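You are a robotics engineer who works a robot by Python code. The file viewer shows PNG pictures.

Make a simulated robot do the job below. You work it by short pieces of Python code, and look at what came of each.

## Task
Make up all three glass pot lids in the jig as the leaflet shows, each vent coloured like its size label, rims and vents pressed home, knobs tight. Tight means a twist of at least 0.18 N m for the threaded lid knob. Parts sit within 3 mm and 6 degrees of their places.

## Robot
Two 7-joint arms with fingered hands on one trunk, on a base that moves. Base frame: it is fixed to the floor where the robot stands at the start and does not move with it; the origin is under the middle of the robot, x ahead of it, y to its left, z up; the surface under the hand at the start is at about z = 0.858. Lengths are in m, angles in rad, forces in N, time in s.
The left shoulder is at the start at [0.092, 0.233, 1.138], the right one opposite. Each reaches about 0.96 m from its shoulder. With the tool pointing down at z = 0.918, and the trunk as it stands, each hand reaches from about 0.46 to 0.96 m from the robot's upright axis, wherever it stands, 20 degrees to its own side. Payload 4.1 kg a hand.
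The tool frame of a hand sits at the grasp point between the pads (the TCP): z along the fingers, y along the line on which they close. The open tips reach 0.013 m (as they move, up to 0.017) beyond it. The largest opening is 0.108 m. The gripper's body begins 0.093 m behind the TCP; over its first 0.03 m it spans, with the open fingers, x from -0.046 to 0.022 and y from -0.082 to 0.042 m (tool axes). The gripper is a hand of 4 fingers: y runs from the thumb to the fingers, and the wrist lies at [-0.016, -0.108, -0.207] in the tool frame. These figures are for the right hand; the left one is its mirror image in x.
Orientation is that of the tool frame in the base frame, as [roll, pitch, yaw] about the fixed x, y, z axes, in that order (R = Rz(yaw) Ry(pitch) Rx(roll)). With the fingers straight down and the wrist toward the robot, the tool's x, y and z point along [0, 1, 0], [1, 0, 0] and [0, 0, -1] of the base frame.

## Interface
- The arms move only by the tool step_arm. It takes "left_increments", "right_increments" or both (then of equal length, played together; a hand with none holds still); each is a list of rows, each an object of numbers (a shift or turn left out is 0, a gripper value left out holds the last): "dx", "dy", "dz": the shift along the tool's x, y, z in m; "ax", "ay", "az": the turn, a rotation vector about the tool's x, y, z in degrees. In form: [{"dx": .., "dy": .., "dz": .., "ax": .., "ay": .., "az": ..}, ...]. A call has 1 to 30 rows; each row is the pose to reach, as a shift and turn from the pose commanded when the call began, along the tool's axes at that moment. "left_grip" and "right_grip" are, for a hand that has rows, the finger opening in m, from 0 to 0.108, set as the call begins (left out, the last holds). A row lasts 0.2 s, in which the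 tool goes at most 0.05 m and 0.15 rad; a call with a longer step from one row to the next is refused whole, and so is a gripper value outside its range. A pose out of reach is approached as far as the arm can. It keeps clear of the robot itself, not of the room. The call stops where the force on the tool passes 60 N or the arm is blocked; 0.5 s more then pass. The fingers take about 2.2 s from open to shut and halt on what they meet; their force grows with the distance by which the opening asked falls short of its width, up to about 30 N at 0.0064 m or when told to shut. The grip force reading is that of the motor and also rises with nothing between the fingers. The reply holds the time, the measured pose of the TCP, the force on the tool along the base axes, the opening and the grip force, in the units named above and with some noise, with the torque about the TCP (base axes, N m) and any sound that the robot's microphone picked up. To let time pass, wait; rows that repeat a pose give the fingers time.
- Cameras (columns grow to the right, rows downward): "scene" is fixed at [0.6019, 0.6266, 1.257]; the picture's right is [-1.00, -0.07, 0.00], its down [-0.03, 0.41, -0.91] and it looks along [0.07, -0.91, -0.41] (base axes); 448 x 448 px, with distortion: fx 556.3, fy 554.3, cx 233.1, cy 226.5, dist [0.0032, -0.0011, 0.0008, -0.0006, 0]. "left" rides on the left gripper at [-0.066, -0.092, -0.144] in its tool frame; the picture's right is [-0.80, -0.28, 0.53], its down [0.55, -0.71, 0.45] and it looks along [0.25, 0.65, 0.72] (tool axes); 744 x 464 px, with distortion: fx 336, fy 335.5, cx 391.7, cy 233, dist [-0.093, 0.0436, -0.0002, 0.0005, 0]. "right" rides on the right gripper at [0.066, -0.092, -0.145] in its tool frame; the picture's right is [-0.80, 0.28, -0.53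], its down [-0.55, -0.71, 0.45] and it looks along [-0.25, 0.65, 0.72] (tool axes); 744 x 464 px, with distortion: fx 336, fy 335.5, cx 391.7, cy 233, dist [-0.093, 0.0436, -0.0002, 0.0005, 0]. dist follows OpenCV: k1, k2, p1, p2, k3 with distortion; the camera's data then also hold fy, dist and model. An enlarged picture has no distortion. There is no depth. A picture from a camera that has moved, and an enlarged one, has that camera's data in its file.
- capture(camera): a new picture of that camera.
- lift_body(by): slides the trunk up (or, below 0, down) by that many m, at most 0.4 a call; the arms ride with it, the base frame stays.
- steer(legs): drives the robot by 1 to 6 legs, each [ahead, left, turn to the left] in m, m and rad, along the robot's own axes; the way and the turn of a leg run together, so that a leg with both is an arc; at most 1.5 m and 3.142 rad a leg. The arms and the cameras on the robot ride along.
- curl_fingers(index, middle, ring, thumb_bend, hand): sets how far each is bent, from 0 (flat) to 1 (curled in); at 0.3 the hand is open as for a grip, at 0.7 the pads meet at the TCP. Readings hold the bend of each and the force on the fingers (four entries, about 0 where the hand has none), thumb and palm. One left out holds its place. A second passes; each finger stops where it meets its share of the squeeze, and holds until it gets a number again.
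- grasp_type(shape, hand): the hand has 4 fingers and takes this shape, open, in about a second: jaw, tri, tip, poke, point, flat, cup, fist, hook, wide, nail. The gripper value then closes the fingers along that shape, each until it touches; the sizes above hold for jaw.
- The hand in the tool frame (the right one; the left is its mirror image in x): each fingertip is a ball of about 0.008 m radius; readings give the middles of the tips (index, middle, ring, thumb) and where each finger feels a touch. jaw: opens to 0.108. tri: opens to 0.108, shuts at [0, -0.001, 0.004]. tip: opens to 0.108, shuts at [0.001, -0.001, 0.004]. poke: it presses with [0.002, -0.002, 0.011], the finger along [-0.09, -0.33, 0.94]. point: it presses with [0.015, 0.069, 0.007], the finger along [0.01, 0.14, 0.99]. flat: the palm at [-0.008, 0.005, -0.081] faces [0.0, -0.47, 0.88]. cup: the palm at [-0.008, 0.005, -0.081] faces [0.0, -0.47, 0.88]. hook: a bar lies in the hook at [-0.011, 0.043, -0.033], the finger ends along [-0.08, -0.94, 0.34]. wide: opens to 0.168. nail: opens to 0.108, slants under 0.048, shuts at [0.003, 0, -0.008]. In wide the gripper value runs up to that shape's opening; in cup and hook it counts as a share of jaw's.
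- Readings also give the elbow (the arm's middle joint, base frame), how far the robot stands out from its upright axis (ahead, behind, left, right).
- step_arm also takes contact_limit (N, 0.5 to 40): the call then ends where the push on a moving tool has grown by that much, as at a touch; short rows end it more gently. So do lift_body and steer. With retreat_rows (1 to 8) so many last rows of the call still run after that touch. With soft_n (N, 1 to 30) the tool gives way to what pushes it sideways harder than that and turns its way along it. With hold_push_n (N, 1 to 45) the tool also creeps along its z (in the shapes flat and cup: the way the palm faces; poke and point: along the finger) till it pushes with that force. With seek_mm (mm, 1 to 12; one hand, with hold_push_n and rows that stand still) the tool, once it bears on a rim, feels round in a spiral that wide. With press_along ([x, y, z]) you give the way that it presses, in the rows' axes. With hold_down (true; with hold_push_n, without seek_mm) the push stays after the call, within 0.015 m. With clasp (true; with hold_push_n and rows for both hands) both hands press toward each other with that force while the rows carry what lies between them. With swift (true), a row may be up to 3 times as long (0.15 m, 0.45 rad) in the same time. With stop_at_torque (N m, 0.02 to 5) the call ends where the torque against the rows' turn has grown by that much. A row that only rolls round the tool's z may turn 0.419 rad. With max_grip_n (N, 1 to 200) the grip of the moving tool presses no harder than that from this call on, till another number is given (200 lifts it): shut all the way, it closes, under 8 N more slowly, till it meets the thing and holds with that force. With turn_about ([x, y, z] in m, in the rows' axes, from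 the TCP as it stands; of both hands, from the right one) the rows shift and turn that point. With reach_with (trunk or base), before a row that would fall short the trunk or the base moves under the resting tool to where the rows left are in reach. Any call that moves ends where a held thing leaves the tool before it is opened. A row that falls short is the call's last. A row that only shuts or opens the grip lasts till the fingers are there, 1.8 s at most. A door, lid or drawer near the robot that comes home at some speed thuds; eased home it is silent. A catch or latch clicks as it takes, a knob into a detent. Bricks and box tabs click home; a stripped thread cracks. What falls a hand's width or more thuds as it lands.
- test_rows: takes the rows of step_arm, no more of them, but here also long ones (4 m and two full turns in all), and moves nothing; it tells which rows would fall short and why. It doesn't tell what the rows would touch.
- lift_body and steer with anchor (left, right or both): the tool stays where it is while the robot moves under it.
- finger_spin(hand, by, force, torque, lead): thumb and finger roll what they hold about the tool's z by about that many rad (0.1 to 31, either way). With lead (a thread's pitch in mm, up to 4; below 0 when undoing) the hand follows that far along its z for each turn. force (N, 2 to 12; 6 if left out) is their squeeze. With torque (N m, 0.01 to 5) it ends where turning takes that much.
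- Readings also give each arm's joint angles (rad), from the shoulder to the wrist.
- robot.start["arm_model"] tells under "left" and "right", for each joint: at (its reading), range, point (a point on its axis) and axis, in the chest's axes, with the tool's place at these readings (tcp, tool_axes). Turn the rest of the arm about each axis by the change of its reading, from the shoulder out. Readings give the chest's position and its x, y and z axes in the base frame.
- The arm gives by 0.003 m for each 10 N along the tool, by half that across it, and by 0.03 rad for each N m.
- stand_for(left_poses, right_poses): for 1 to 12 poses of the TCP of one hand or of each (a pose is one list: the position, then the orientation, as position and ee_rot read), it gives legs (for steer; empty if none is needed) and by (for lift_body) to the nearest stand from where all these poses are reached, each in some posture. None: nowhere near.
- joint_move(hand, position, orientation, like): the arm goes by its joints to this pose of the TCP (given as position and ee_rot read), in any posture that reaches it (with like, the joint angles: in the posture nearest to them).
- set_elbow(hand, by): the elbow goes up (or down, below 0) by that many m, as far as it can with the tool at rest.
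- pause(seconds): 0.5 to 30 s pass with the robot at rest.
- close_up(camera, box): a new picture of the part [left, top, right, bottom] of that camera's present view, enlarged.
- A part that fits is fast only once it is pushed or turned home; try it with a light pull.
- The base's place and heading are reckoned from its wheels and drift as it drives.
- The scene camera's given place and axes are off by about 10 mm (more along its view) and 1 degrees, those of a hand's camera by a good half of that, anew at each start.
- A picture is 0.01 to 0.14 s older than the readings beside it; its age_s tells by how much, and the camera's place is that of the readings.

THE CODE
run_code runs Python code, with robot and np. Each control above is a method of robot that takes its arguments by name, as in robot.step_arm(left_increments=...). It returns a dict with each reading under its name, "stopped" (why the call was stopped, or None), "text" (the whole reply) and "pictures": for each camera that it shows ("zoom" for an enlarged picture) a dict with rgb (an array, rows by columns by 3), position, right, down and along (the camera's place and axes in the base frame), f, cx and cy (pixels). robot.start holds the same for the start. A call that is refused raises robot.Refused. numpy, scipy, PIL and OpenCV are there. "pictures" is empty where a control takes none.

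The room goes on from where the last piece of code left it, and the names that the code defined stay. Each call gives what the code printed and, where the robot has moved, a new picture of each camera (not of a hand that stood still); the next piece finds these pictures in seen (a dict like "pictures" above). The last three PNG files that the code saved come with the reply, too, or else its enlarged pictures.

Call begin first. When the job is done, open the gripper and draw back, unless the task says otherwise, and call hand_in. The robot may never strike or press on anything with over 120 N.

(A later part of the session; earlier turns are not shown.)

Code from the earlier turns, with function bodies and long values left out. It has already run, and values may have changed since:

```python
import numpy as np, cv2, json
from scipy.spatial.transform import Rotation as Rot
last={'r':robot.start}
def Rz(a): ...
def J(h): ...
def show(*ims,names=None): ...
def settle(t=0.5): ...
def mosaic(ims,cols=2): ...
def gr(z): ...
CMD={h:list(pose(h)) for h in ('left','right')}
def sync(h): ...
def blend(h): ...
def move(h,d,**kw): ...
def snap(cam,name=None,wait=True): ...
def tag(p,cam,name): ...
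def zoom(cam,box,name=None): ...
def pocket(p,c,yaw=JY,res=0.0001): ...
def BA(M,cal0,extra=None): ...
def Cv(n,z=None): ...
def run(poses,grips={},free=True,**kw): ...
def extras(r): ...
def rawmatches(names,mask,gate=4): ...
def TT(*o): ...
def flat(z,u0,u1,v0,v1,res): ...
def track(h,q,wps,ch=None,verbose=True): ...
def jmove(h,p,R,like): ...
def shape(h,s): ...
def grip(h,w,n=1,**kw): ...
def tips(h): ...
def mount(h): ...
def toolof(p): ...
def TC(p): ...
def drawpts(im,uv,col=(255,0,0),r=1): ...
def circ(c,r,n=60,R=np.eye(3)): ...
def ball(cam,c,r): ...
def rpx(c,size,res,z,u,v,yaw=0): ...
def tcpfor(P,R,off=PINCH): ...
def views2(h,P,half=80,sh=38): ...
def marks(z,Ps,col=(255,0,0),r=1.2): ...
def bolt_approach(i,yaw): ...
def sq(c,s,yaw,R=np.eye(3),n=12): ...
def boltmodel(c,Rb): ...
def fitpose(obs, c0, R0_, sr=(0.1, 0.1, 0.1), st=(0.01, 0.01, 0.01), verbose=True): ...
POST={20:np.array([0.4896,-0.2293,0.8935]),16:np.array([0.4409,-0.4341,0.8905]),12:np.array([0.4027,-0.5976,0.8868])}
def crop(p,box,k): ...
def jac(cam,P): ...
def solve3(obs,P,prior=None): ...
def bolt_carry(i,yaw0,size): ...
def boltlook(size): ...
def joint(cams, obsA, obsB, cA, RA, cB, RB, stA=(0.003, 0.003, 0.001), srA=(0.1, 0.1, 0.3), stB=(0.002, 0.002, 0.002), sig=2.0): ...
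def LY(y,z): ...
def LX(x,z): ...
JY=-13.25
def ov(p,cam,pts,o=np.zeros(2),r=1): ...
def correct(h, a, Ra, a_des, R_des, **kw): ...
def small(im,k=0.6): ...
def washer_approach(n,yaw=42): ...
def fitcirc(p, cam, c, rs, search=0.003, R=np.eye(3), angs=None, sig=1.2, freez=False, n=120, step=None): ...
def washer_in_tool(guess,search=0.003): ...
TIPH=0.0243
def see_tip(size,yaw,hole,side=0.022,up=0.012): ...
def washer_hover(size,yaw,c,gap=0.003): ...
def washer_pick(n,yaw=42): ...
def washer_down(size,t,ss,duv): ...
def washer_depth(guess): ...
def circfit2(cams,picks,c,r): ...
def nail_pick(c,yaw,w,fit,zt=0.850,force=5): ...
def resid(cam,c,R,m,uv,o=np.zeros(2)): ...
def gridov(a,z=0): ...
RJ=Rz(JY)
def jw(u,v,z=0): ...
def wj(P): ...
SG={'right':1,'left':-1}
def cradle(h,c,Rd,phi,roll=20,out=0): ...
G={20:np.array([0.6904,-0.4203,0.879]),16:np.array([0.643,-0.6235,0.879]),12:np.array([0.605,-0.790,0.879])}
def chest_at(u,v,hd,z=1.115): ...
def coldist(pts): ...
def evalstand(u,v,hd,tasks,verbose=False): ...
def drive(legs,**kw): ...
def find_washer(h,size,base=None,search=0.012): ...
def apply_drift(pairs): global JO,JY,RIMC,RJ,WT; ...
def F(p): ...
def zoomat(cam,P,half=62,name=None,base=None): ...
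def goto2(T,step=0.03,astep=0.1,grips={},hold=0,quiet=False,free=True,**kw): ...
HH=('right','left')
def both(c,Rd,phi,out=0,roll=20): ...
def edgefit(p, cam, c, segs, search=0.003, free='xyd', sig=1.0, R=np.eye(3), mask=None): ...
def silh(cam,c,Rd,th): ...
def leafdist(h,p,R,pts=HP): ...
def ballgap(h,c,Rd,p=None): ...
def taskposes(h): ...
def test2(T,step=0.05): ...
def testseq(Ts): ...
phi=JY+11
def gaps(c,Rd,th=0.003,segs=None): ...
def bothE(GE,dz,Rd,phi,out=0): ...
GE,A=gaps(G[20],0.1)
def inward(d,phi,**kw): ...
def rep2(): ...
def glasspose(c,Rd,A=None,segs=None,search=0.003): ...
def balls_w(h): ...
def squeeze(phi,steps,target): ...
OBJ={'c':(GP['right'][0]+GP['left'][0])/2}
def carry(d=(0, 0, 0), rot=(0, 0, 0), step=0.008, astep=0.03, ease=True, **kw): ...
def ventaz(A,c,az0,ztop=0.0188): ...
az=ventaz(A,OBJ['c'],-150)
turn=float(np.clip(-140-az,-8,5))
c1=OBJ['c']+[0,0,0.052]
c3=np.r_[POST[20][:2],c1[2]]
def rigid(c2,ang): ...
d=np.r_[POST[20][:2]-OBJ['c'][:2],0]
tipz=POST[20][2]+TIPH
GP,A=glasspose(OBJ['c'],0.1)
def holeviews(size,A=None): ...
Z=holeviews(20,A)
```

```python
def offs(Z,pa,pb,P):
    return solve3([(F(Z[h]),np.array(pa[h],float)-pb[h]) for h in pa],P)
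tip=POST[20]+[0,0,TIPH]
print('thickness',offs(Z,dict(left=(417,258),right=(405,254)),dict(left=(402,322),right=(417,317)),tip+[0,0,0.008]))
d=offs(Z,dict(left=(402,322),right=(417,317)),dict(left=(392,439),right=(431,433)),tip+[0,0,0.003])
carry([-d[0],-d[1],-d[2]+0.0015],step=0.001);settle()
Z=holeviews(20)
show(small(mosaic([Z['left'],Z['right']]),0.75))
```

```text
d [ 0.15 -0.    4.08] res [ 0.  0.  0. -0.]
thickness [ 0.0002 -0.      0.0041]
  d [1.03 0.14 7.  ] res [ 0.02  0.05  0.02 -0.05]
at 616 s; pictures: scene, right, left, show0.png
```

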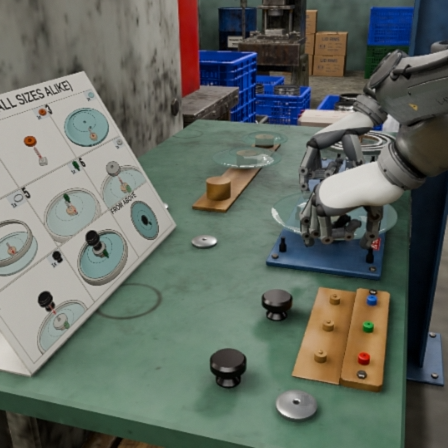

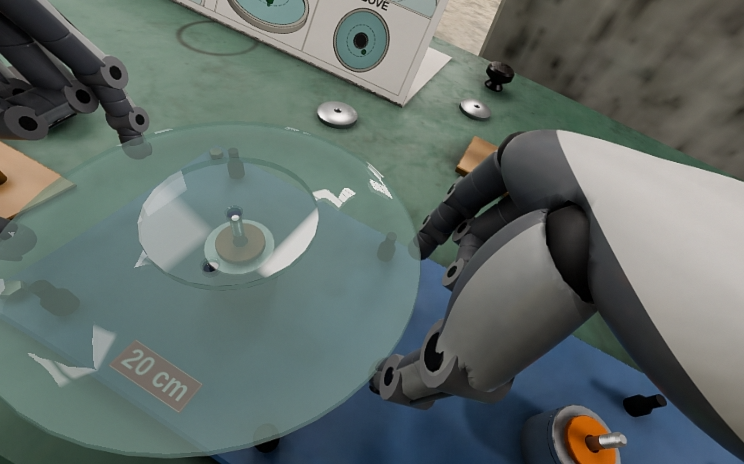

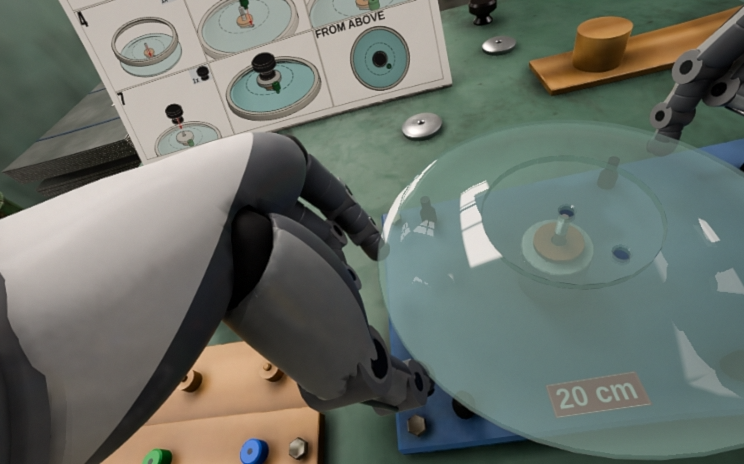

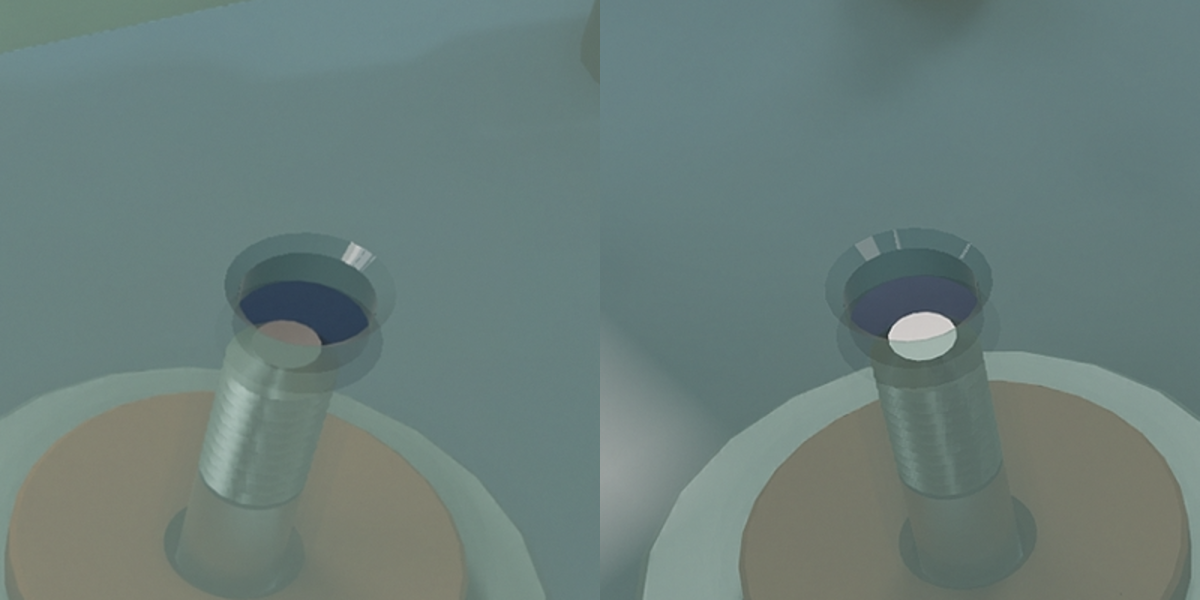

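```python
d=offs(Z,dict(left=(299/.75,337/.75),right=(317/.75,331/.75)),dict(left=(288/.75,343/.75),right=(322/.75,336/.75)),tip)
z0=OBJ['c'][2]
carry([-d[0],-d[1],-0.001],step=0.001)
r=carry([0,0,-0.016],step=0.001,contact_limit=2.5,ease=False);settle();print('down',z0-OBJ['c'][2]);rep2()
def setdown(maxd=0.008,w=2.9):
    tot=0
    while tot<maxd:
        fz=last['r']['left_mean force'][2]+last['r']['right_mean force'][2];print('  ',round(tot*1000,1),'fz',round(fz,2))
        if fz>-0.25*w: break
        carry([0,0,-0.001]);settle(1.0);tot+=0.001
if not r['stopped']: setdown()
rep2();Z=holeviews(20)
show(small(mosaic([Z['left'],Z['right']]),0.5))
```

```text
d [-0.52 -0.12  1.06] res [-0.01 -0.03 -0.01  0.02]
down 0.017000000000000015
   right F [-0.98, -6.38, -1.34] ff [2.3, 4.2] tips [[-1.3, 39.3, 4.3], [-4.6, -40.4, 3.2]] touch [[5.1, 37.0, 0.2], [2.3, -39.5, -2.3]]
   left F [0.72, 6.39, -1.28] ff [4.3, 2.4] tips [[0.9, 40.4, 3.7], [3.9, -40.2, 3.2]] touch [[-3.3, 39.7, -1.3], [-2.5, -38.6, -2.3]]
   0 fz -2.62
   1.0 fz -3.36
   2.0 fz -3.29
   3.0 fz -3.14
   4.0 fz -1.84
   5.0 fz -1.17
   6.0 fz -0.94
   7.0 fz -0.27
   right F [-0.9, -4.68, -0.4] ff [1.5, 3.4] tips [[-1.3, 39.3, 4.3], [-3.7, -39.7, 3.0]] touch [[4.1, 38.2, -1.4], [3.0, -39.9, -2.6]]
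   left F [0.31, 4.76, 0.13] ff [2.8, 1.4] tips [[0.9, 40.4, 3.7], [3.9, -40.2, 3.2]] touch [[-5.0, 41.0, -4.1], [-3.1, -39.3, -4.2]]
at 632 s; pictures: scene, right, left, show0.png
```

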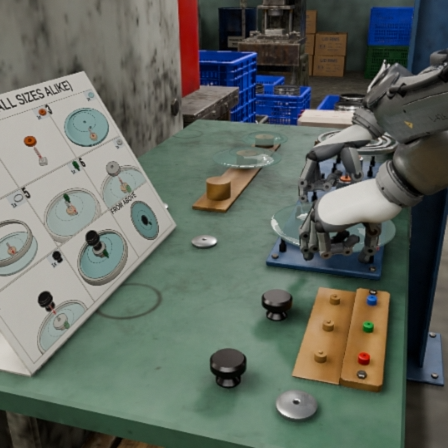

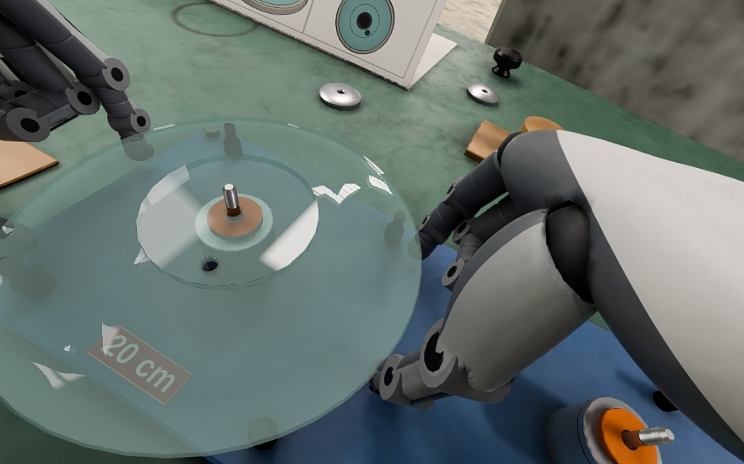

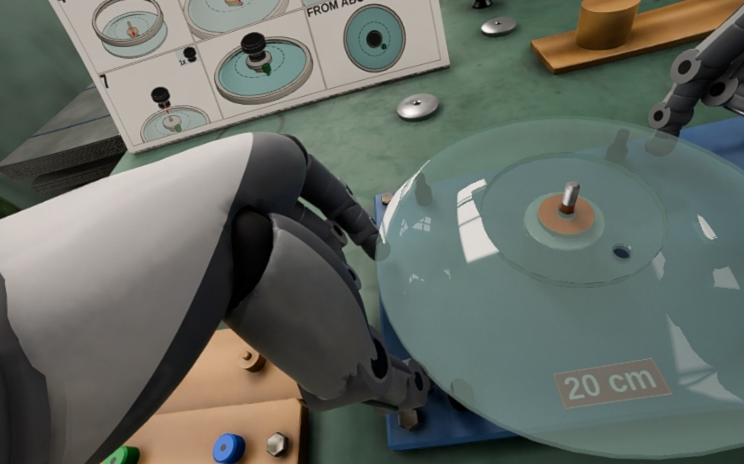

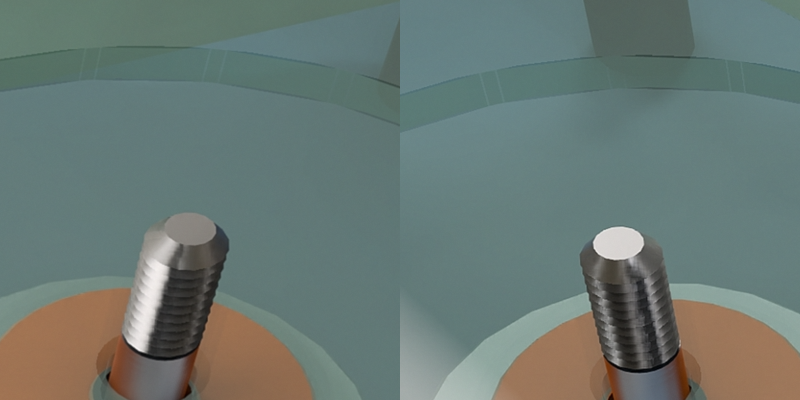

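```python
OBJ['c']=np.r_[POST[20][:2],0.8845]
def spin_glass(ang,phi,open_=0.010,close=0.0085):
    # hands are open by open_; turn them back, close lightly, turn forward, open
    carry(rot=(0,0,-ang),astep=0.05);inward(close,phi-ang);settle();rep2()
    carry([0,0,0.0015],step=0.001);carry(rot=(0,0,ang),astep=0.02);settle();rep2();carry([0,0,-0.0015],step=0.001)
    inward(-close,phi);settle()
inward(-0.010,phi);carry([0,0,0.003],step=0.002);settle();OBJ['c'][2]=0.8845
GP,A=glasspose(OBJ['c'],0.1);az=ventaz(A,OBJ['c'],-154)
spin_glass(-140-az,phi,close=0.0095)
GP,A=glasspose(OBJ['c'],0.1);az=ventaz(A,OBJ['c'],-140)
carry([0,0,0.07],step=0.012)
s=zoomat('scene',POST[20],62);show(crop(s,(0,100,448,360),2))
```

```text
! ['stopped in row 6 (left hand): the held thing left the tool; the commanded pose is now the measured one']
right [ 0.4884 -0.2311  0.8847] tilt (jig u,v) [-1.  -0.3] 0.79
left [ 0.4877 -0.2296  0.8844] tilt (jig u,v) [-0.  -0.2] 0.86
right [ 0.4886 -0.2309  0.9033] 0.0313 -156.2 1.2 1.13
left [ 0.4868 -0.228   0.9033] 0.0298 -153.2 1.04 0.96
   right F [-6.44, -15.93, -0.94] ff [5.8, 9.9] tips [[-1.7, 39.4, 3.8], [-3.1, -41.0, 2.4]] touch [[2.8, 39.0, -2.3], [1.7, -40.5, -3.1]]
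   left F [5.61, 15.98, -1.4] ff [7.6, 8.0] tips [[1.7, 41.6, 2.7], [3.7, -41.3, 2.8]] touch [[-2.4, 41.9, -3.9], [-2.1, -41.3, -6.1]]
   right F [-1.81, -14.92, -1.67] ff [5.6, 8.7] tips [[-1.7, 39.4, 3.8], [-3.1, -41.0, 2.4]] touch [[2.9, 39.4, -1.8], [2.7, -41.8, -3.3]]
   left F [1.63, 15.12, -1.77] ff [8.4, 6.4] tips [[2.2, 42.0, 3.2], [3.7, -41.3, 2.8]] touch [[-2.9, 43.0, -4.1], [-1.6, -41.4, -6.4]]
right [ 0.4875 -0.23    0.8854] tilt (jig u,v) [-1.  -0.4] 0.78
left [ 0.4873 -0.2294  0.8845] tilt (jig u,v) [ 0.1 -0.2] 0.86
right [ 0.4882 -0.2294  0.9033] 0.0338 -153.5 1.2 0.93
left [ 0.4866 -0.2275  0.9033] 0.0302 -151.4 1.05 0.9
at 649 s; pictures: scene, right, left, show0.png
```

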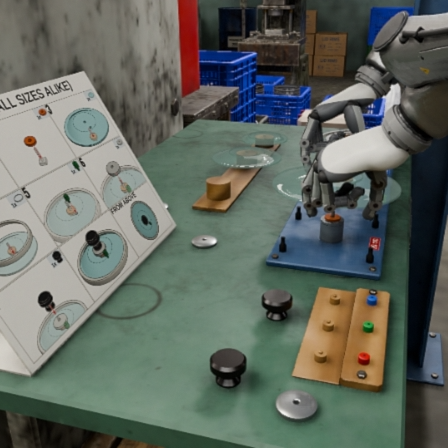

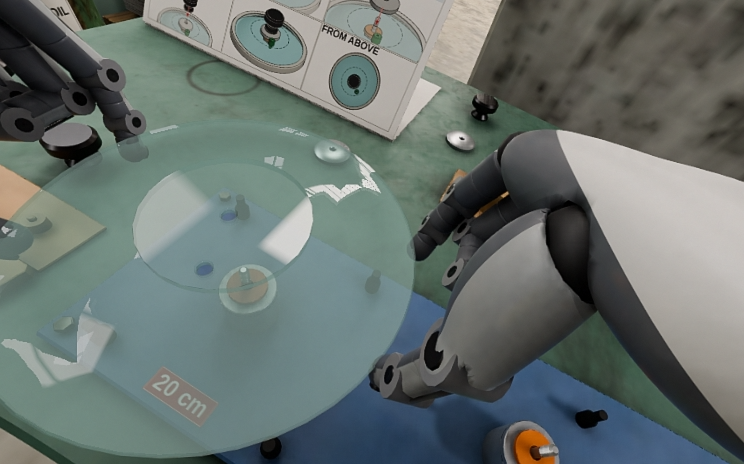

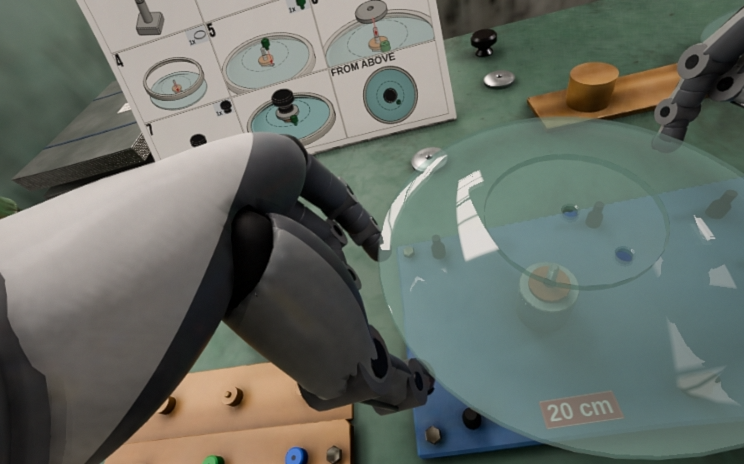

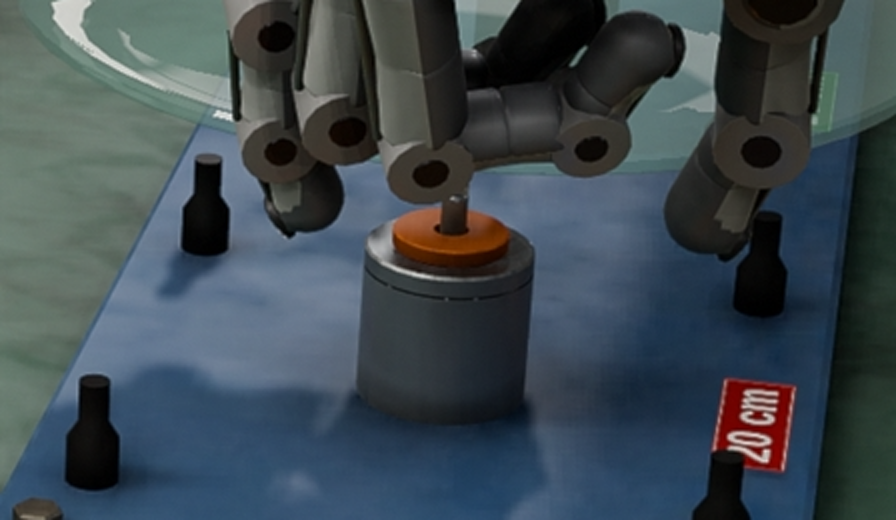

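```python
rep2()
n=Rz(phi)@[0,1,0];f=(np.array(last['r']['left_ft_force'])-last['r']['right_ft_force'])@n/2;print(f)
if f<6: inward(min(0.004,(6.8-f)/1.2*0.001),phi)
settle();rep2()
GP,A=glasspose(OBJ['c'],0.1);print(OBJ['c'])
```

```text
right F [-0.3, -3.0, -1.5] ff [0.9, 2.3] tips [[0.2, 36.5, 4.0], [-4.1, -38.2, 3.3]] touch [[5.0, 35.2, 2.0], [2.6, -38.2, 2.1]]
   left F [1.1, 2.1, -0.5] ff [2.0, 0.9] tips [[0.2, 38.6, 3.3], [4.4, -38.7, 3.3]] touch [[-5.5, 38.3, -3.0], [-2.9, -37.6, -2.2]]
2.581376445104979
   right F [-0.98, -7.44, -1.17] ff [2.1, 5.2] tips [[-0.5, 37.7, 4.0], [-4.0, -40.2, 3.8]] touch [[5.0, 36.2, 0.9], [2.4, -39.0, 2.0]]
   left F [0.83, 6.88, -1.18] ff [3.8, 3.2] tips [[0.8, 38.6, 2.8], [4.2, -39.9, 2.5]] touch [[-6.2, 40.1, -4.0], [-2.3, -39.0, -2.6]]
right [ 0.4862 -0.2288  0.9552] tilt (jig u,v) [0.5 0.3] 0.75
left [ 0.4869 -0.2307  0.9554] tilt (jig u,v) [-0.4 -0.2] 0.87
[ 0.4887 -0.2309  0.9545]
at 651 s; pictures: scene
```

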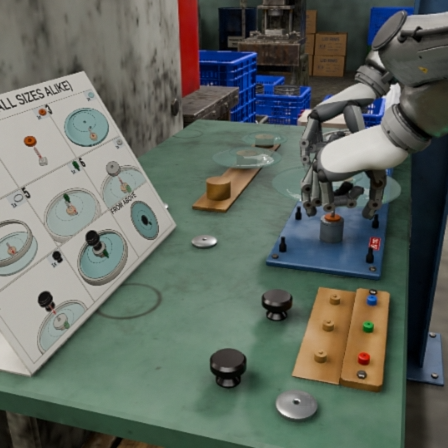

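```python
def inward(d,phi,**kw):
    n=Rz(phi)@[0,1,0];T={h:(CMD[h][0]+SG[h]*n*d,CMD[h][1].copy()) for h in HH}
    for k in range(4):
        r=goto2(T,step=0.001,quiet=True,free=False,**kw)
        if not (r['stopped'] and 'left the tool' in r['stopped'] and d<0): break
    return r
def touching(): return {h:[last['r'][h+'_finger forces'][k] for k in (0,4)] for h in HH}
OBJ['c']=(GP['right'][0]+GP['left'][0])/2
d=np.r_[POST[20][:2]-OBJ['c'][:2],0]
carry(d+[0,0,tipz+0.005-0.0148-OBJ['c'][2]],step=0.004);settle();rep2()
Z=holeviews(20)
show(small(mosaic([Z['left'],Z['right']]),0.75))
```

```text
right F [-0.49, -7.61, -1.69] ff [2.6, 4.8] tips [[-0.9, 38.2, 4.1], [-4.0, -40.2, 3.8]] touch [[3.7, 36.1, 0.5], [2.2, -38.6, 0.5]]
   left F [0.29, 7.12, -1.65] ff [3.3, 3.8] tips [[0.8, 38.6, 2.8], [4.2, -39.9, 2.5]] touch [[-4.9, 40.3, -4.0], [-2.4, -39.6, -3.7]]
at 655 s; pictures: scene, right, left, show0.png
```

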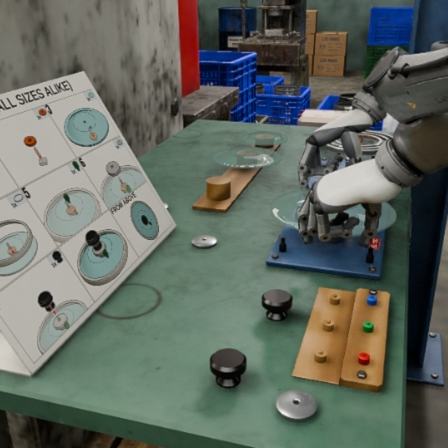

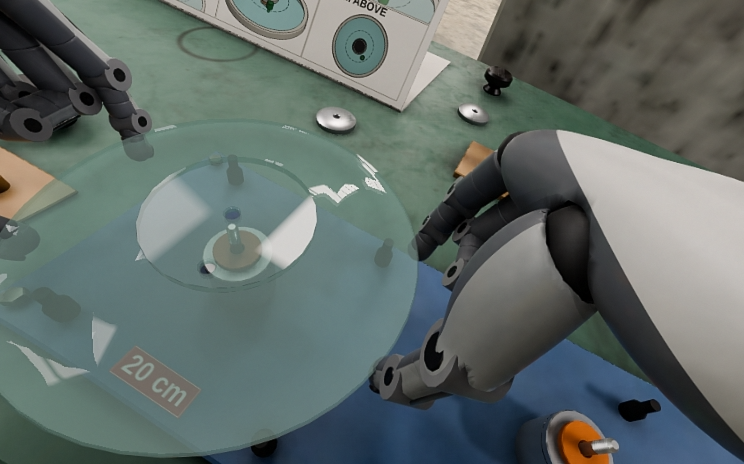

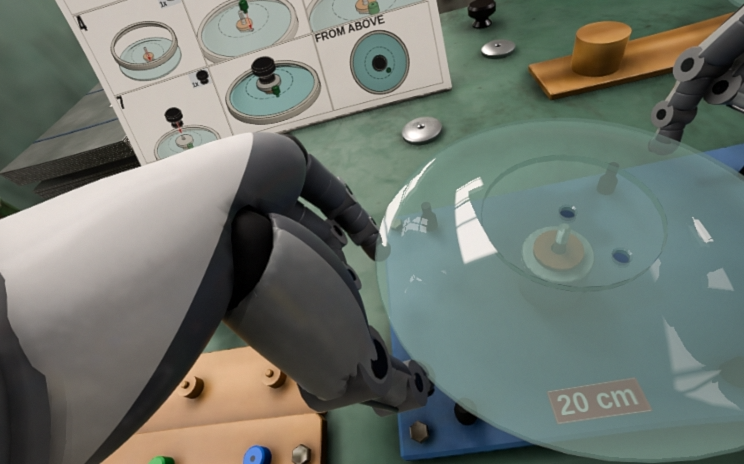

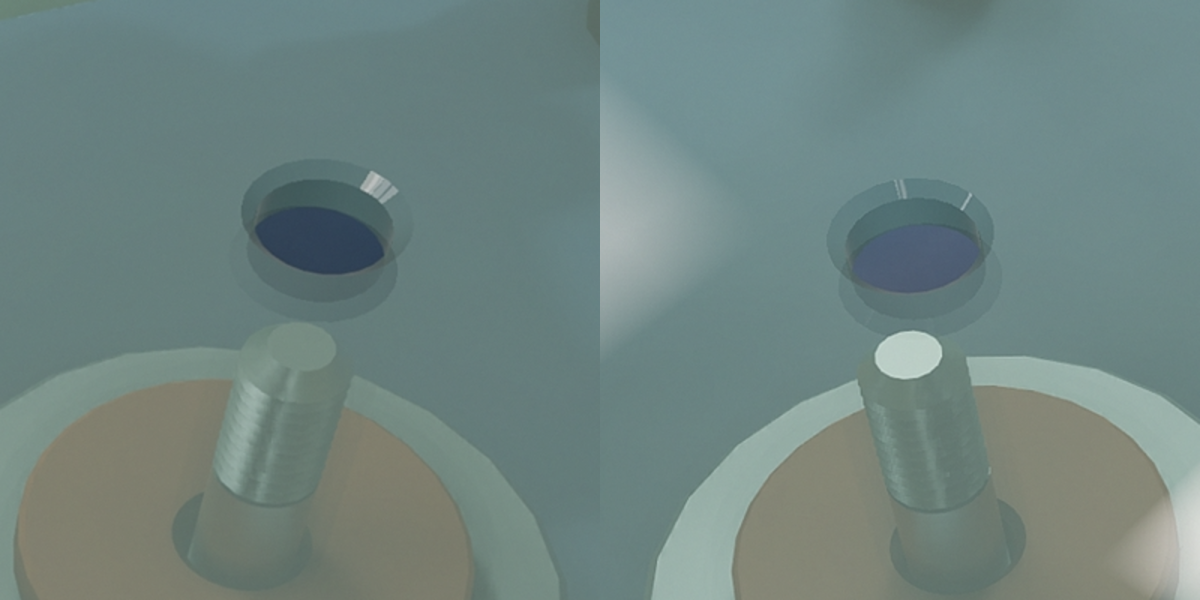

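```python
def glass_down(size,Z,hole,tp,k=0.75,w=2.9):
    tip=POST[size]+[0,0,TIPH]
    d=offs(Z,{h:np.array(hole[h])/k for h in hole},{h:np.array(tp[h])/k for h in tp},tip+[0,0,0.003])
    carry([-d[0],-d[1],-d[2]+0.001],step=0.001);z0=OBJ['c'][2]
    r=carry([0,0,-0.018],step=0.001,contact_limit=2.5,ease=False);settle(1.0);print('down',z0-OBJ['c'][2])
    if r['stopped']: rep2();raise Exception('stopped early')
    setdown(0.006,w*1.8);rep2()
glass_down(20,Z,dict(left=(316,264),right=(320,282)),dict(left=(302,346),right=(308,355)))
inward(-0.012,phi);settle();print(touching())
OBJ['c']=np.r_[POST[20][:2],0.8845]
GP,A=glasspose(OBJ['c'],0.1)
for h in HH: print(h,ballgap(h,GP[h][0],0.1,A[h]).round(1).tolist())
az=ventaz(A,OBJ['c'],-153)
```

```text
d [ 1.41 -0.8   5.47] res [-0.   -0.01 -0.    0.01]
down 0.018000000000000016
   0 fz -2.7
   1.0 fz -3.01
   2.0 fz -2.9
   3.0 fz -2.62
   4.0 fz -1.77
   5.0 fz -1.11
   right F [-0.5, -5.78, 0.49] ff [1.8, 3.7] tips [[-0.9, 38.2, 4.1], [-4.0, -40.2, 3.8]] touch [[4.9, 36.8, -0.3], [1.8, -40.4, -0.4]]
   left F [0.87, 5.99, -1.6] ff [3.8, 2.2] tips [[0.6, 39.8, 2.6], [4.2, -39.9, 2.5]] touch [[-5.3, 41.2, -3.6], [-3.6, -38.6, -3.9]]
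  ! ['stopped in row 6 (left hand): the held thing left the tool; the commanded pose is now the measured one']
{'right': [0.1, 0.1], 'left': [0.1, 0.0]}
right [ 0.4872 -0.2303  0.8851] tilt (jig u,v) [-0.2 -0.5] 0.81
left [ 0.4873 -0.2299  0.8836] tilt (jig u,v) [ 0.2 -0. ] 0.88
right [[6.7, -10.3], [6.7, -9.6]]
left [[3.1, -10.6], [5.0, -11.9]]
right [ 0.4875 -0.2301  0.9033] 0.0312 -156.9 1.26 1.2
left [ 0.4871 -0.2277  0.9033] 0.0308 -152.8 1.02 0.93
at 674 s; pictures: scene, right, left
```

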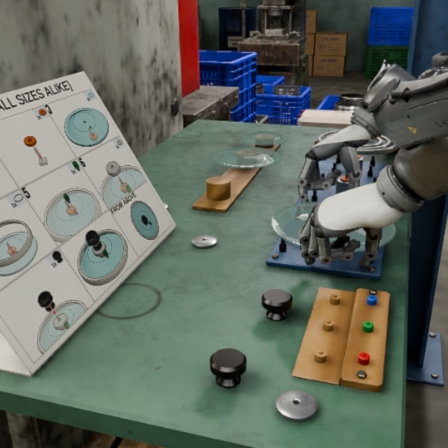

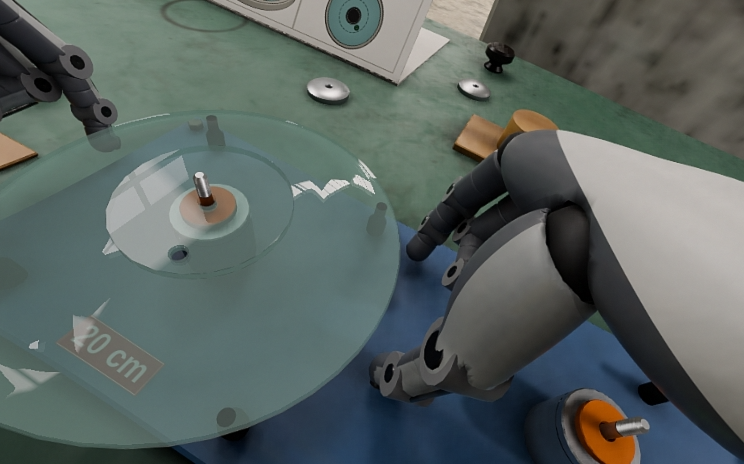

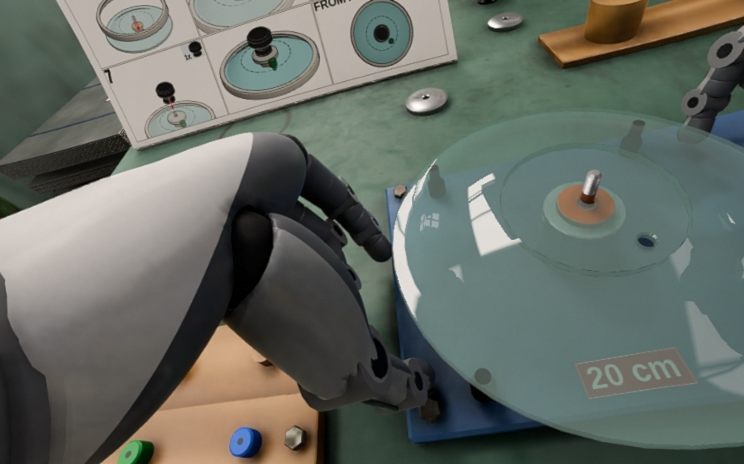

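```python
def spin_glass(size,Rd,ang,ph0,dz=-0.005):
    c=OBJ['c'].copy()
    # stand open at the right height, then swing to the start angle
    goto2(bothE(GE,dz,Rd,OBJ['phi'],0.006),step=0.003,quiet=True,free=False)
    carry(rot=(0,0,ph0-OBJ['phi']),astep=0.05);OBJ['phi']=ph0
    tot=squeeze(ph0,(0.006,0.002,0.0015,0.001,0.001,0.001),3.5)
    carry([0,0,0.002],step=0.001);carry(rot=(0,0,ang),astep=0.02);OBJ['phi']=ph0+ang;settle();rep2();carry([0,0,-0.002],step=0.001)
    inward(-tot,OBJ['phi']);settle();print(touching());OBJ['c']=c
def lift_clear(dz=0.07):
    settle();assert max(max(v) for v in touching().values())<0.35,touching()
    goto2({h:(CMD[h][0]+[0,0,0.02],CMD[h][1]) for h in HH},step=0.004,quiet=True,contact_limit=2);settle()
    assert max(max(v) for v in touching().values())<0.35,touching()
    goto2({h:(CMD[h][0]+[0,0,dz-0.02],CMD[h][1]) for h in HH},step=0.015,quiet=True)
GE={h:GP[h][0]+CMD[h][0]-toolof(A[h])[0] for h in HH};OBJ['phi']=phi
spin_glass(20,0.1,15,JY-4)
GP,A=glasspose(OBJ['c'],0.1);az=ventaz(A,OBJ['c'],-141)
lift_clear()
s=zoomat('scene',POST[20],62);show(crop(s,(0,100,448,360),2))
```

```text
6.0 squeeze 0.1
8.0 squeeze 0.3
9.5 squeeze 3.0
10.5 squeeze 3.7
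   right F [-1.69, -3.99, -0.03] ff [1.2, 2.7] tips [[-0.8, 37.2, 4.0], [-3.6, -39.2, 2.7]] touch [[4.2, 35.4, 1.7], [3.2, -37.5, 1.5]]
   left F [1.25, 2.86, -0.24] ff [1.3, 1.7] tips [[-0.1, 38.2, 2.8], [4.6, -39.3, 3.1]] touch [[-6.0, 36.5, 0.8], [-3.4, -37.1, 0.0]]
   right F [-0.62, -2.29, -1.41] ff [0.8, 2.1] tips [[-0.8, 37.2, 4.0], [-3.6, -39.2, 2.7]] touch [[4.8, 35.1, 2.8], [3.1, -37.6, 2.7]]
   left F [0.71, 2.61, -1.25] ff [1.8, 1.1] tips [[-0.3, 39.2, 2.8], [3.3, -39.6, 2.6]] touch [[-7.5, 37.2, 2.1], [-3.0, -37.1, 1.2]]
  ! ['stopped in row 4 (right hand): the held thing left the tool; the commanded pose is now the measured one']
{'right': [0.1, 0.0], 'left': [0.0, 0.1]}
right [ 0.4886 -0.23    0.8846] tilt (jig u,v) [-0.  -0.4] 0.79
left [ 0.488  -0.2288  0.8845] tilt (jig u,v) [0.7 1.2] 0.94
right [ 0.4886 -0.2299  0.9033] 0.0311 -141.2 1.29 1.23
left [ 0.4888 -0.2286  0.9033] 0.0311 -142.7 1.12 0.93
at 698 s; pictures: scene, right, left, show0.png
```

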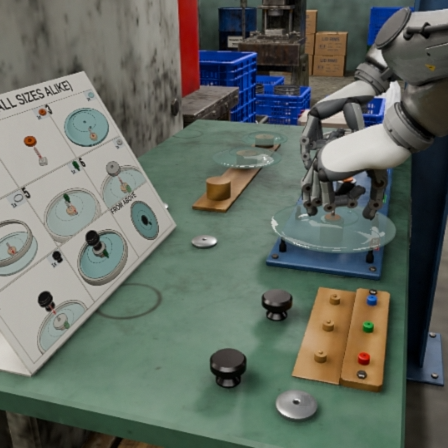

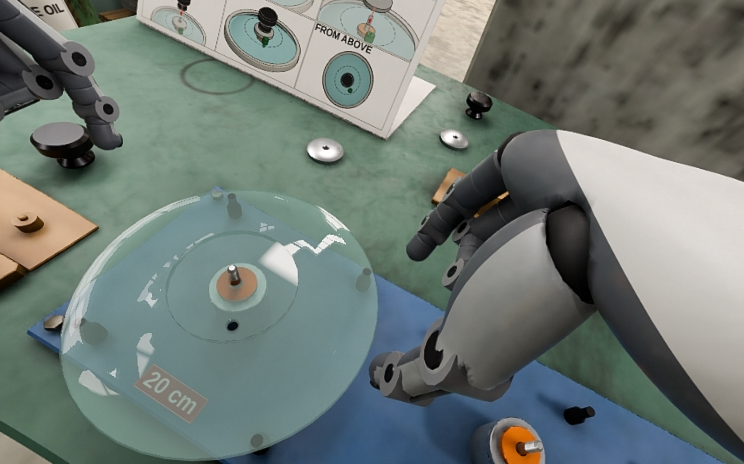

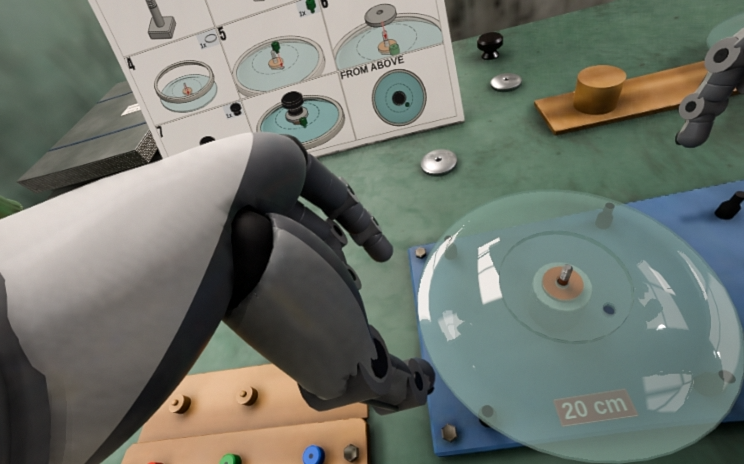

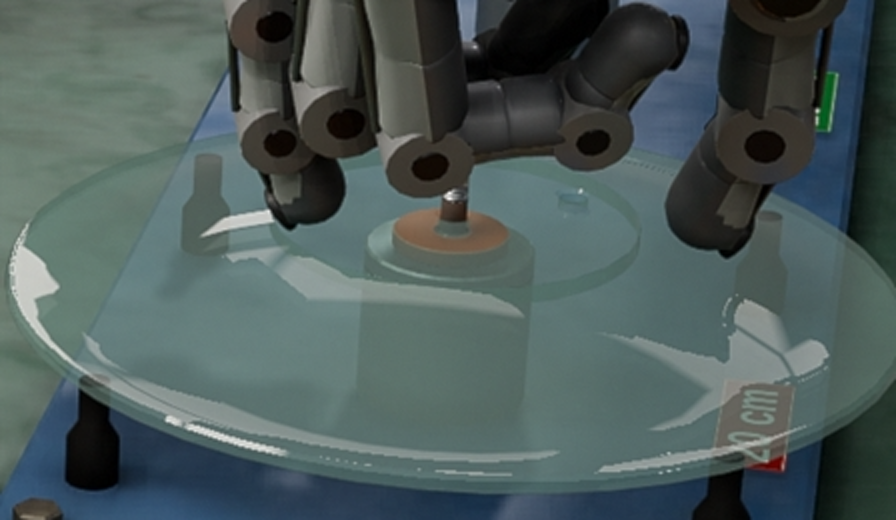

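```python
G[16][2]=0.877;G[12][2]=0.877
ph=JY-30
print(testseq([both(G[16]+[0,0,0.08],0.08,ph,0.006),both(G[16]+[0,0,-0.005],0.08,ph,0.006),both(G[16]+[0,0,-0.005],0.08,JY-38,0.0),both(G[16]+[0,0,0.055],0.08,ph),both(POST[16]+[0,0,0.04],0.08,JY+6),both(POST[16]+[0,0,-0.014],0.08,JY+6)]))
def cradle_approach(c,Rd,ph,dz=-0.005,segs=None):
    global GE
    goto2(both(c+[0,0,0.09],Rd,ph,out=0.006),quiet=True)
    goto2(both(c+[0,0,0.016],Rd,ph,out=0.006),step=0.012,quiet=True)
    GE,A=gaps(c,Rd,segs=segs)
    assert all(np.linalg.norm(GE[h]-c)<0.007 for h in HH)
    goto2(bothE(GE,dz,Rd,ph,0.005),step=0.004,contact_limit=2.5)
    c=(GE['left']+GE['right'])/2
    GE,A=gaps(c,Rd,segs=segs);OBJ['c']=(GE['left']+GE['right'])/2;OBJ['phi']=ph
    return A
goto2({h:(CMD[h][0]+[0,0,0.03],CMD[h][1]) for h in HH},quiet=True)
A=cradle_approach(G[16],0.08,ph);az=ventaz(A,OBJ['c'],161,0.0148);print(J('left'),J('right'),last['r']['right_elbow'])
```

```text
(17, 'left hand would fall short: row 9, 10, 11 (row 9: joint 7 at its end (1 is at the shoulder); short by 0.011 m and 0.0 rad; another posture of the arm reaches the last pose; with reach_with the robot looks for a place from which the rows are in reach)')
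  ! ['left hand out of reach, approached as far as the arm can: row 7 (row 7: joint 7 at its end (1 is at the shoulder); short by 0.008 m and 0.0 rad)']
right [ 0.6388 -0.6293  0.8761] 0.98 gap,height [[5.0, 17.1], [6.4, 17.0]]
left [ 0.6385 -0.627   0.8784] 0.83 gap,height [[3.7, 23.7], [5.0, 23.8]]
  ! ['left hand out of reach, approached as far as the arm can: row 5 (row 5: joint 7 at its end (1 is at the shoulder); short by 0.004 m and 0.0 rad)']
right t 707.3 pos [0.5812, -0.6894, 0.8837] rpy [-179.5  -19.9   44.1] F [0.4, 1.0, 0.1] T [-0.03, 0.01, -0.01] w 0.0608 gf 0.1 ff [0.0, 0.0, 0.0, 0.1, 0.1, 0.0] stop None
left t 707.3 pos [0.6959, -0.565, 0.8907] rpy [-179.6   19.8   48.5] F [-0.1, -0.5, -0.4] T [0.01, 0.0, 0.01] w 0.0626 gf 0.0 ff [0.1, 0.0, 0.1, 0.0, 0.0, 0.0] stop None
right [ 0.6406 -0.6293  0.8764] 1.16 gap,height [[4.7, 3.2], [6.5, 3.8]]
left [ 0.6404 -0.6269  0.8765] 0.99 gap,height [[3.2, 10.4], [5.4, 10.5]]
right [ 0.6394 -0.628   0.8912] 0.031 160.2 0.96 1.2
left [ 0.6398 -0.6269  0.8912] 0.0318 159.8 0.98 1.19
[ 1.358  0.522 -1.065  0.627 -1.531  0.876 -2.99 ] [ 1.283  0.737 -1.262  1.501  0.841 -1.051  1.602] [0.1084, -0.7508, 1.0782]
at 708 s; pictures: scene, right, left
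```

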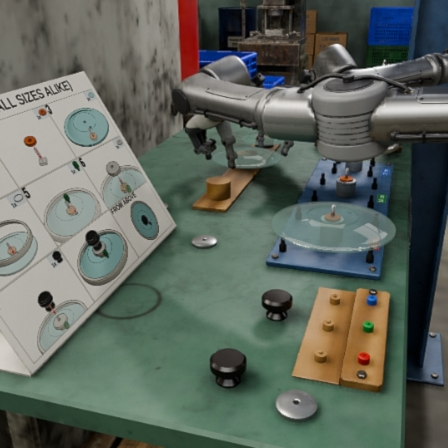

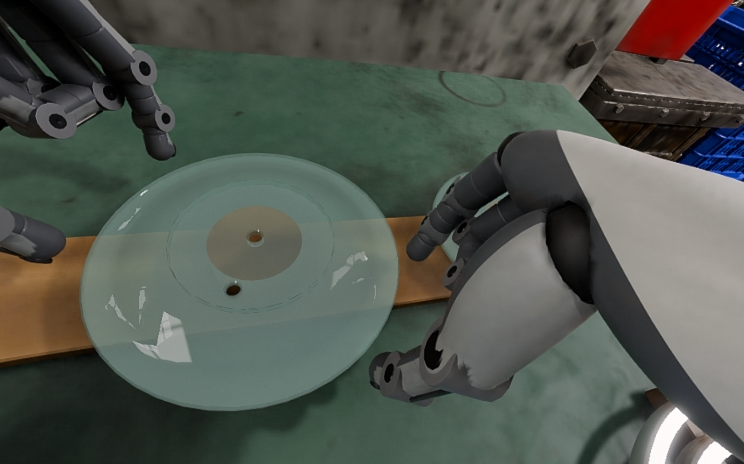

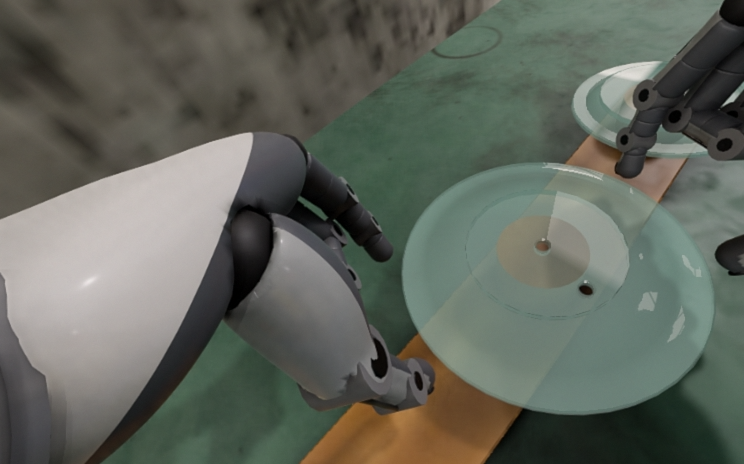

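```python
ph=JY-20;G[16]=np.array([0.6400,-0.6282,0.8768])
def must(t):
    print(t);assert 'every row is in reach' in t[1]
goto2({h:(CMD[h][0]+[0,0,0.015],CMD[h][1]) for h in HH},quiet=True)
must(testseq([both(G[16]+[0,0,0.02],0.08,ph,0.006),both(G[16]+[0,0,-0.006],0.08,ph,0.006),both(G[16]+[0,0,-0.006],0.08,JY+12,0.006),both(G[16]+[0,0,-0.006],0.08,ph,0.006),both(G[16]+[0,0,0.055],0.08,ph),both(POST[16]+[0,0,0.04],0.08,JY+8),both(POST[16]+[0,0,-0.014],0.08,JY+8)]))
goto2(both(G[16]+[0,0,0.016],0.08,ph,out=0.006),step=0.01,quiet=True)
GE,A=gaps(G[16],0.08)
goto2(bothE(GE,-0.005,0.08,ph,0.005),step=0.004,contact_limit=2.5)
GE,A=gaps(G[16],0.08);OBJ['c']=(GE['left']+GE['right'])/2;OBJ['phi']=ph
```

```text
(12, 'every row is in reach')
right [ 0.6393 -0.6271  0.8766] 1.14 gap,height [[6.8, 16.3], [6.3, 16.3]]
left [ 0.6404 -0.6263  0.8775] 0.99 gap,height [[4.1, 15.7], [3.0, 15.5]]
right t 711.5 pos [0.5932, -0.6962, 0.8762] rpy [-179.3  -19.9   54.2] F [-0.4, -0.8, -1.3] T [-0.01, 0.03, 0.01] w 0.0608 gf 0.1 ff [0.1, 0.0, 0.0, 0.1, 0.0, 0.0] stop None
left t 711.5 pos [0.6867, -0.5579, 0.8774] rpy [180.   20.1  58.5] F [-0.7, -0.2, -0.4] T [-0.02, 0.0, 0.01] w 0.0626 gf 0.0 ff [0.1, 0.0, 0.0, 0.0, 0.0, 0.0] stop None
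right [ 0.6399 -0.6275  0.8766] 1.17 gap,height [[3.9, -4.7], [5.5, -4.2]]
left [ 0.6394 -0.6261  0.8783] 1.03 gap,height [[5.5, -5.1], [4.2, -5.2]]
at 712 s; pictures: scene, right, left
```

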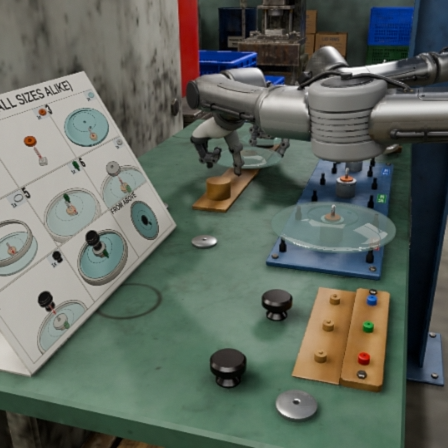

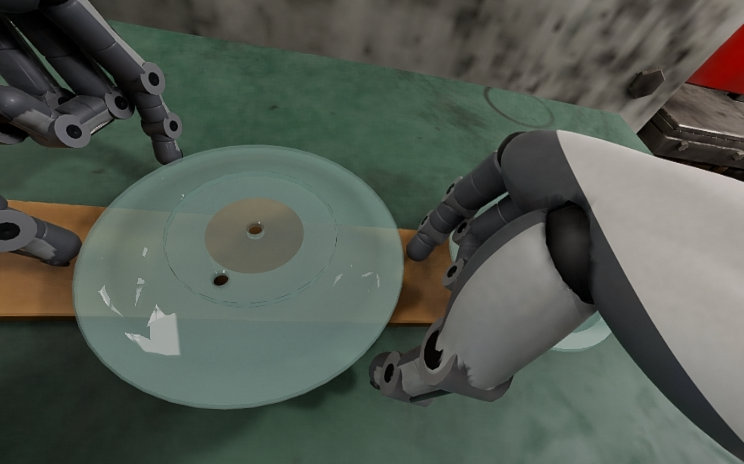

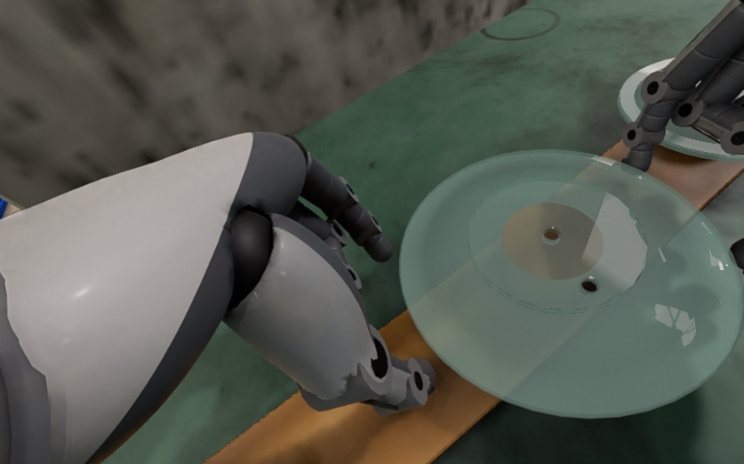

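```python
tot=squeeze(ph,(0.005,0.002,0.0015,0.001,0.001,0.001),4.5)
carry([0,0,0.003],step=0.001);settle();rep2()
carry(rot=(0,0,33),astep=0.025);OBJ['phi']=ph+33;settle();rep2()
carry([0,0,-0.003],step=0.001);inward(-tot-0.001,OBJ['phi']);settle();print(touching())
assert max(max(v) for v in touching().values())<0.35
GP,A=glasspose(OBJ['c'],0.08);OBJ['c']=(GP['left'][0]+GP['right'][0])/2;print(OBJ['c']-G[16])
for h in HH: print(h,ballgap(h,GP[h][0],0.08,A[h]).round(1).tolist())
az=ventaz(A,OBJ['c'],193,0.0148)
```

```text
5.0 squeeze -0.0
7.0 squeeze 0.2
8.5 squeeze 0.9
9.5 squeeze 1.8
10.5 squeeze 4.0
11.5 squeeze 4.8
   right F [-2.56, -3.94, 0.13] ff [1.7, 2.6] tips [[-1.5, 38.1, 3.9], [-4.2, -38.2, 3.1]] touch [[5.5, 35.0, 1.0], [1.3, -37.4, 0.1]]
   left F [2.52, 4.1, -0.03] ff [1.2, 2.8] tips [[0.1, 37.5, 3.8], [3.7, -40.6, 2.7]] touch [[-5.8, 35.2, 2.4], [-1.8, -36.8, 1.2]]
   right F [-1.85, -3.41, -0.79] ff [1.9, 2.0] tips [[-1.5, 38.1, 3.9], [-4.2, -38.2, 3.1]] touch [[5.1, 35.5, 1.6], [2.0, -35.4, 1.1]]
   left F [2.02, 3.27, -1.14] ff [1.2, 2.6] tips [[0.1, 37.5, 3.8], [3.7, -40.6, 2.7]] touch [[-5.4, 34.9, 2.9], [-1.8, -37.1, 0.8]]
   right F [-0.73, -2.64, -1.09] ff [1.1, 2.1] tips [[0.1, 37.3, 3.6], [-4.3, -39.6, 3.3]] touch [[4.9, 34.9, 1.0], [2.6, -37.3, -0.1]]
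   left F [0.89, 2.5, -0.56] ff [1.8, 1.1] tips [[-0.5, 39.6, 2.8], [3.7, -40.6, 2.7]] touch [[-4.4, 36.9, 1.5], [-2.7, -37.2, 1.2]]
  ! ['stopped in row 5 (left hand): the held thing left the tool; the commanded pose is now the measured one']
{'right': [0.1, 0.0], 'left': [0.1, 0.0]}
right [ 0.6423 -0.6276  0.8772] tilt (jig u,v) [-0.3 -0.1] 1.15
left [ 0.6421 -0.6267  0.8781] tilt (jig u,v) [-0.3  0.1] 1.14
[0.0022 0.001  0.0008]
right [[3.7, -5.2], [6.8, -5.6]]
left [[6.4, -4.1], [7.4, -5.5]]
right [ 0.6415 -0.6279  0.8924] 0.0303 -164.0 0.95 1.26
left [ 0.642  -0.6267  0.8924] 0.0307 -164.9 0.92 1.07
at 735 s; pictures: scene, right, left
```

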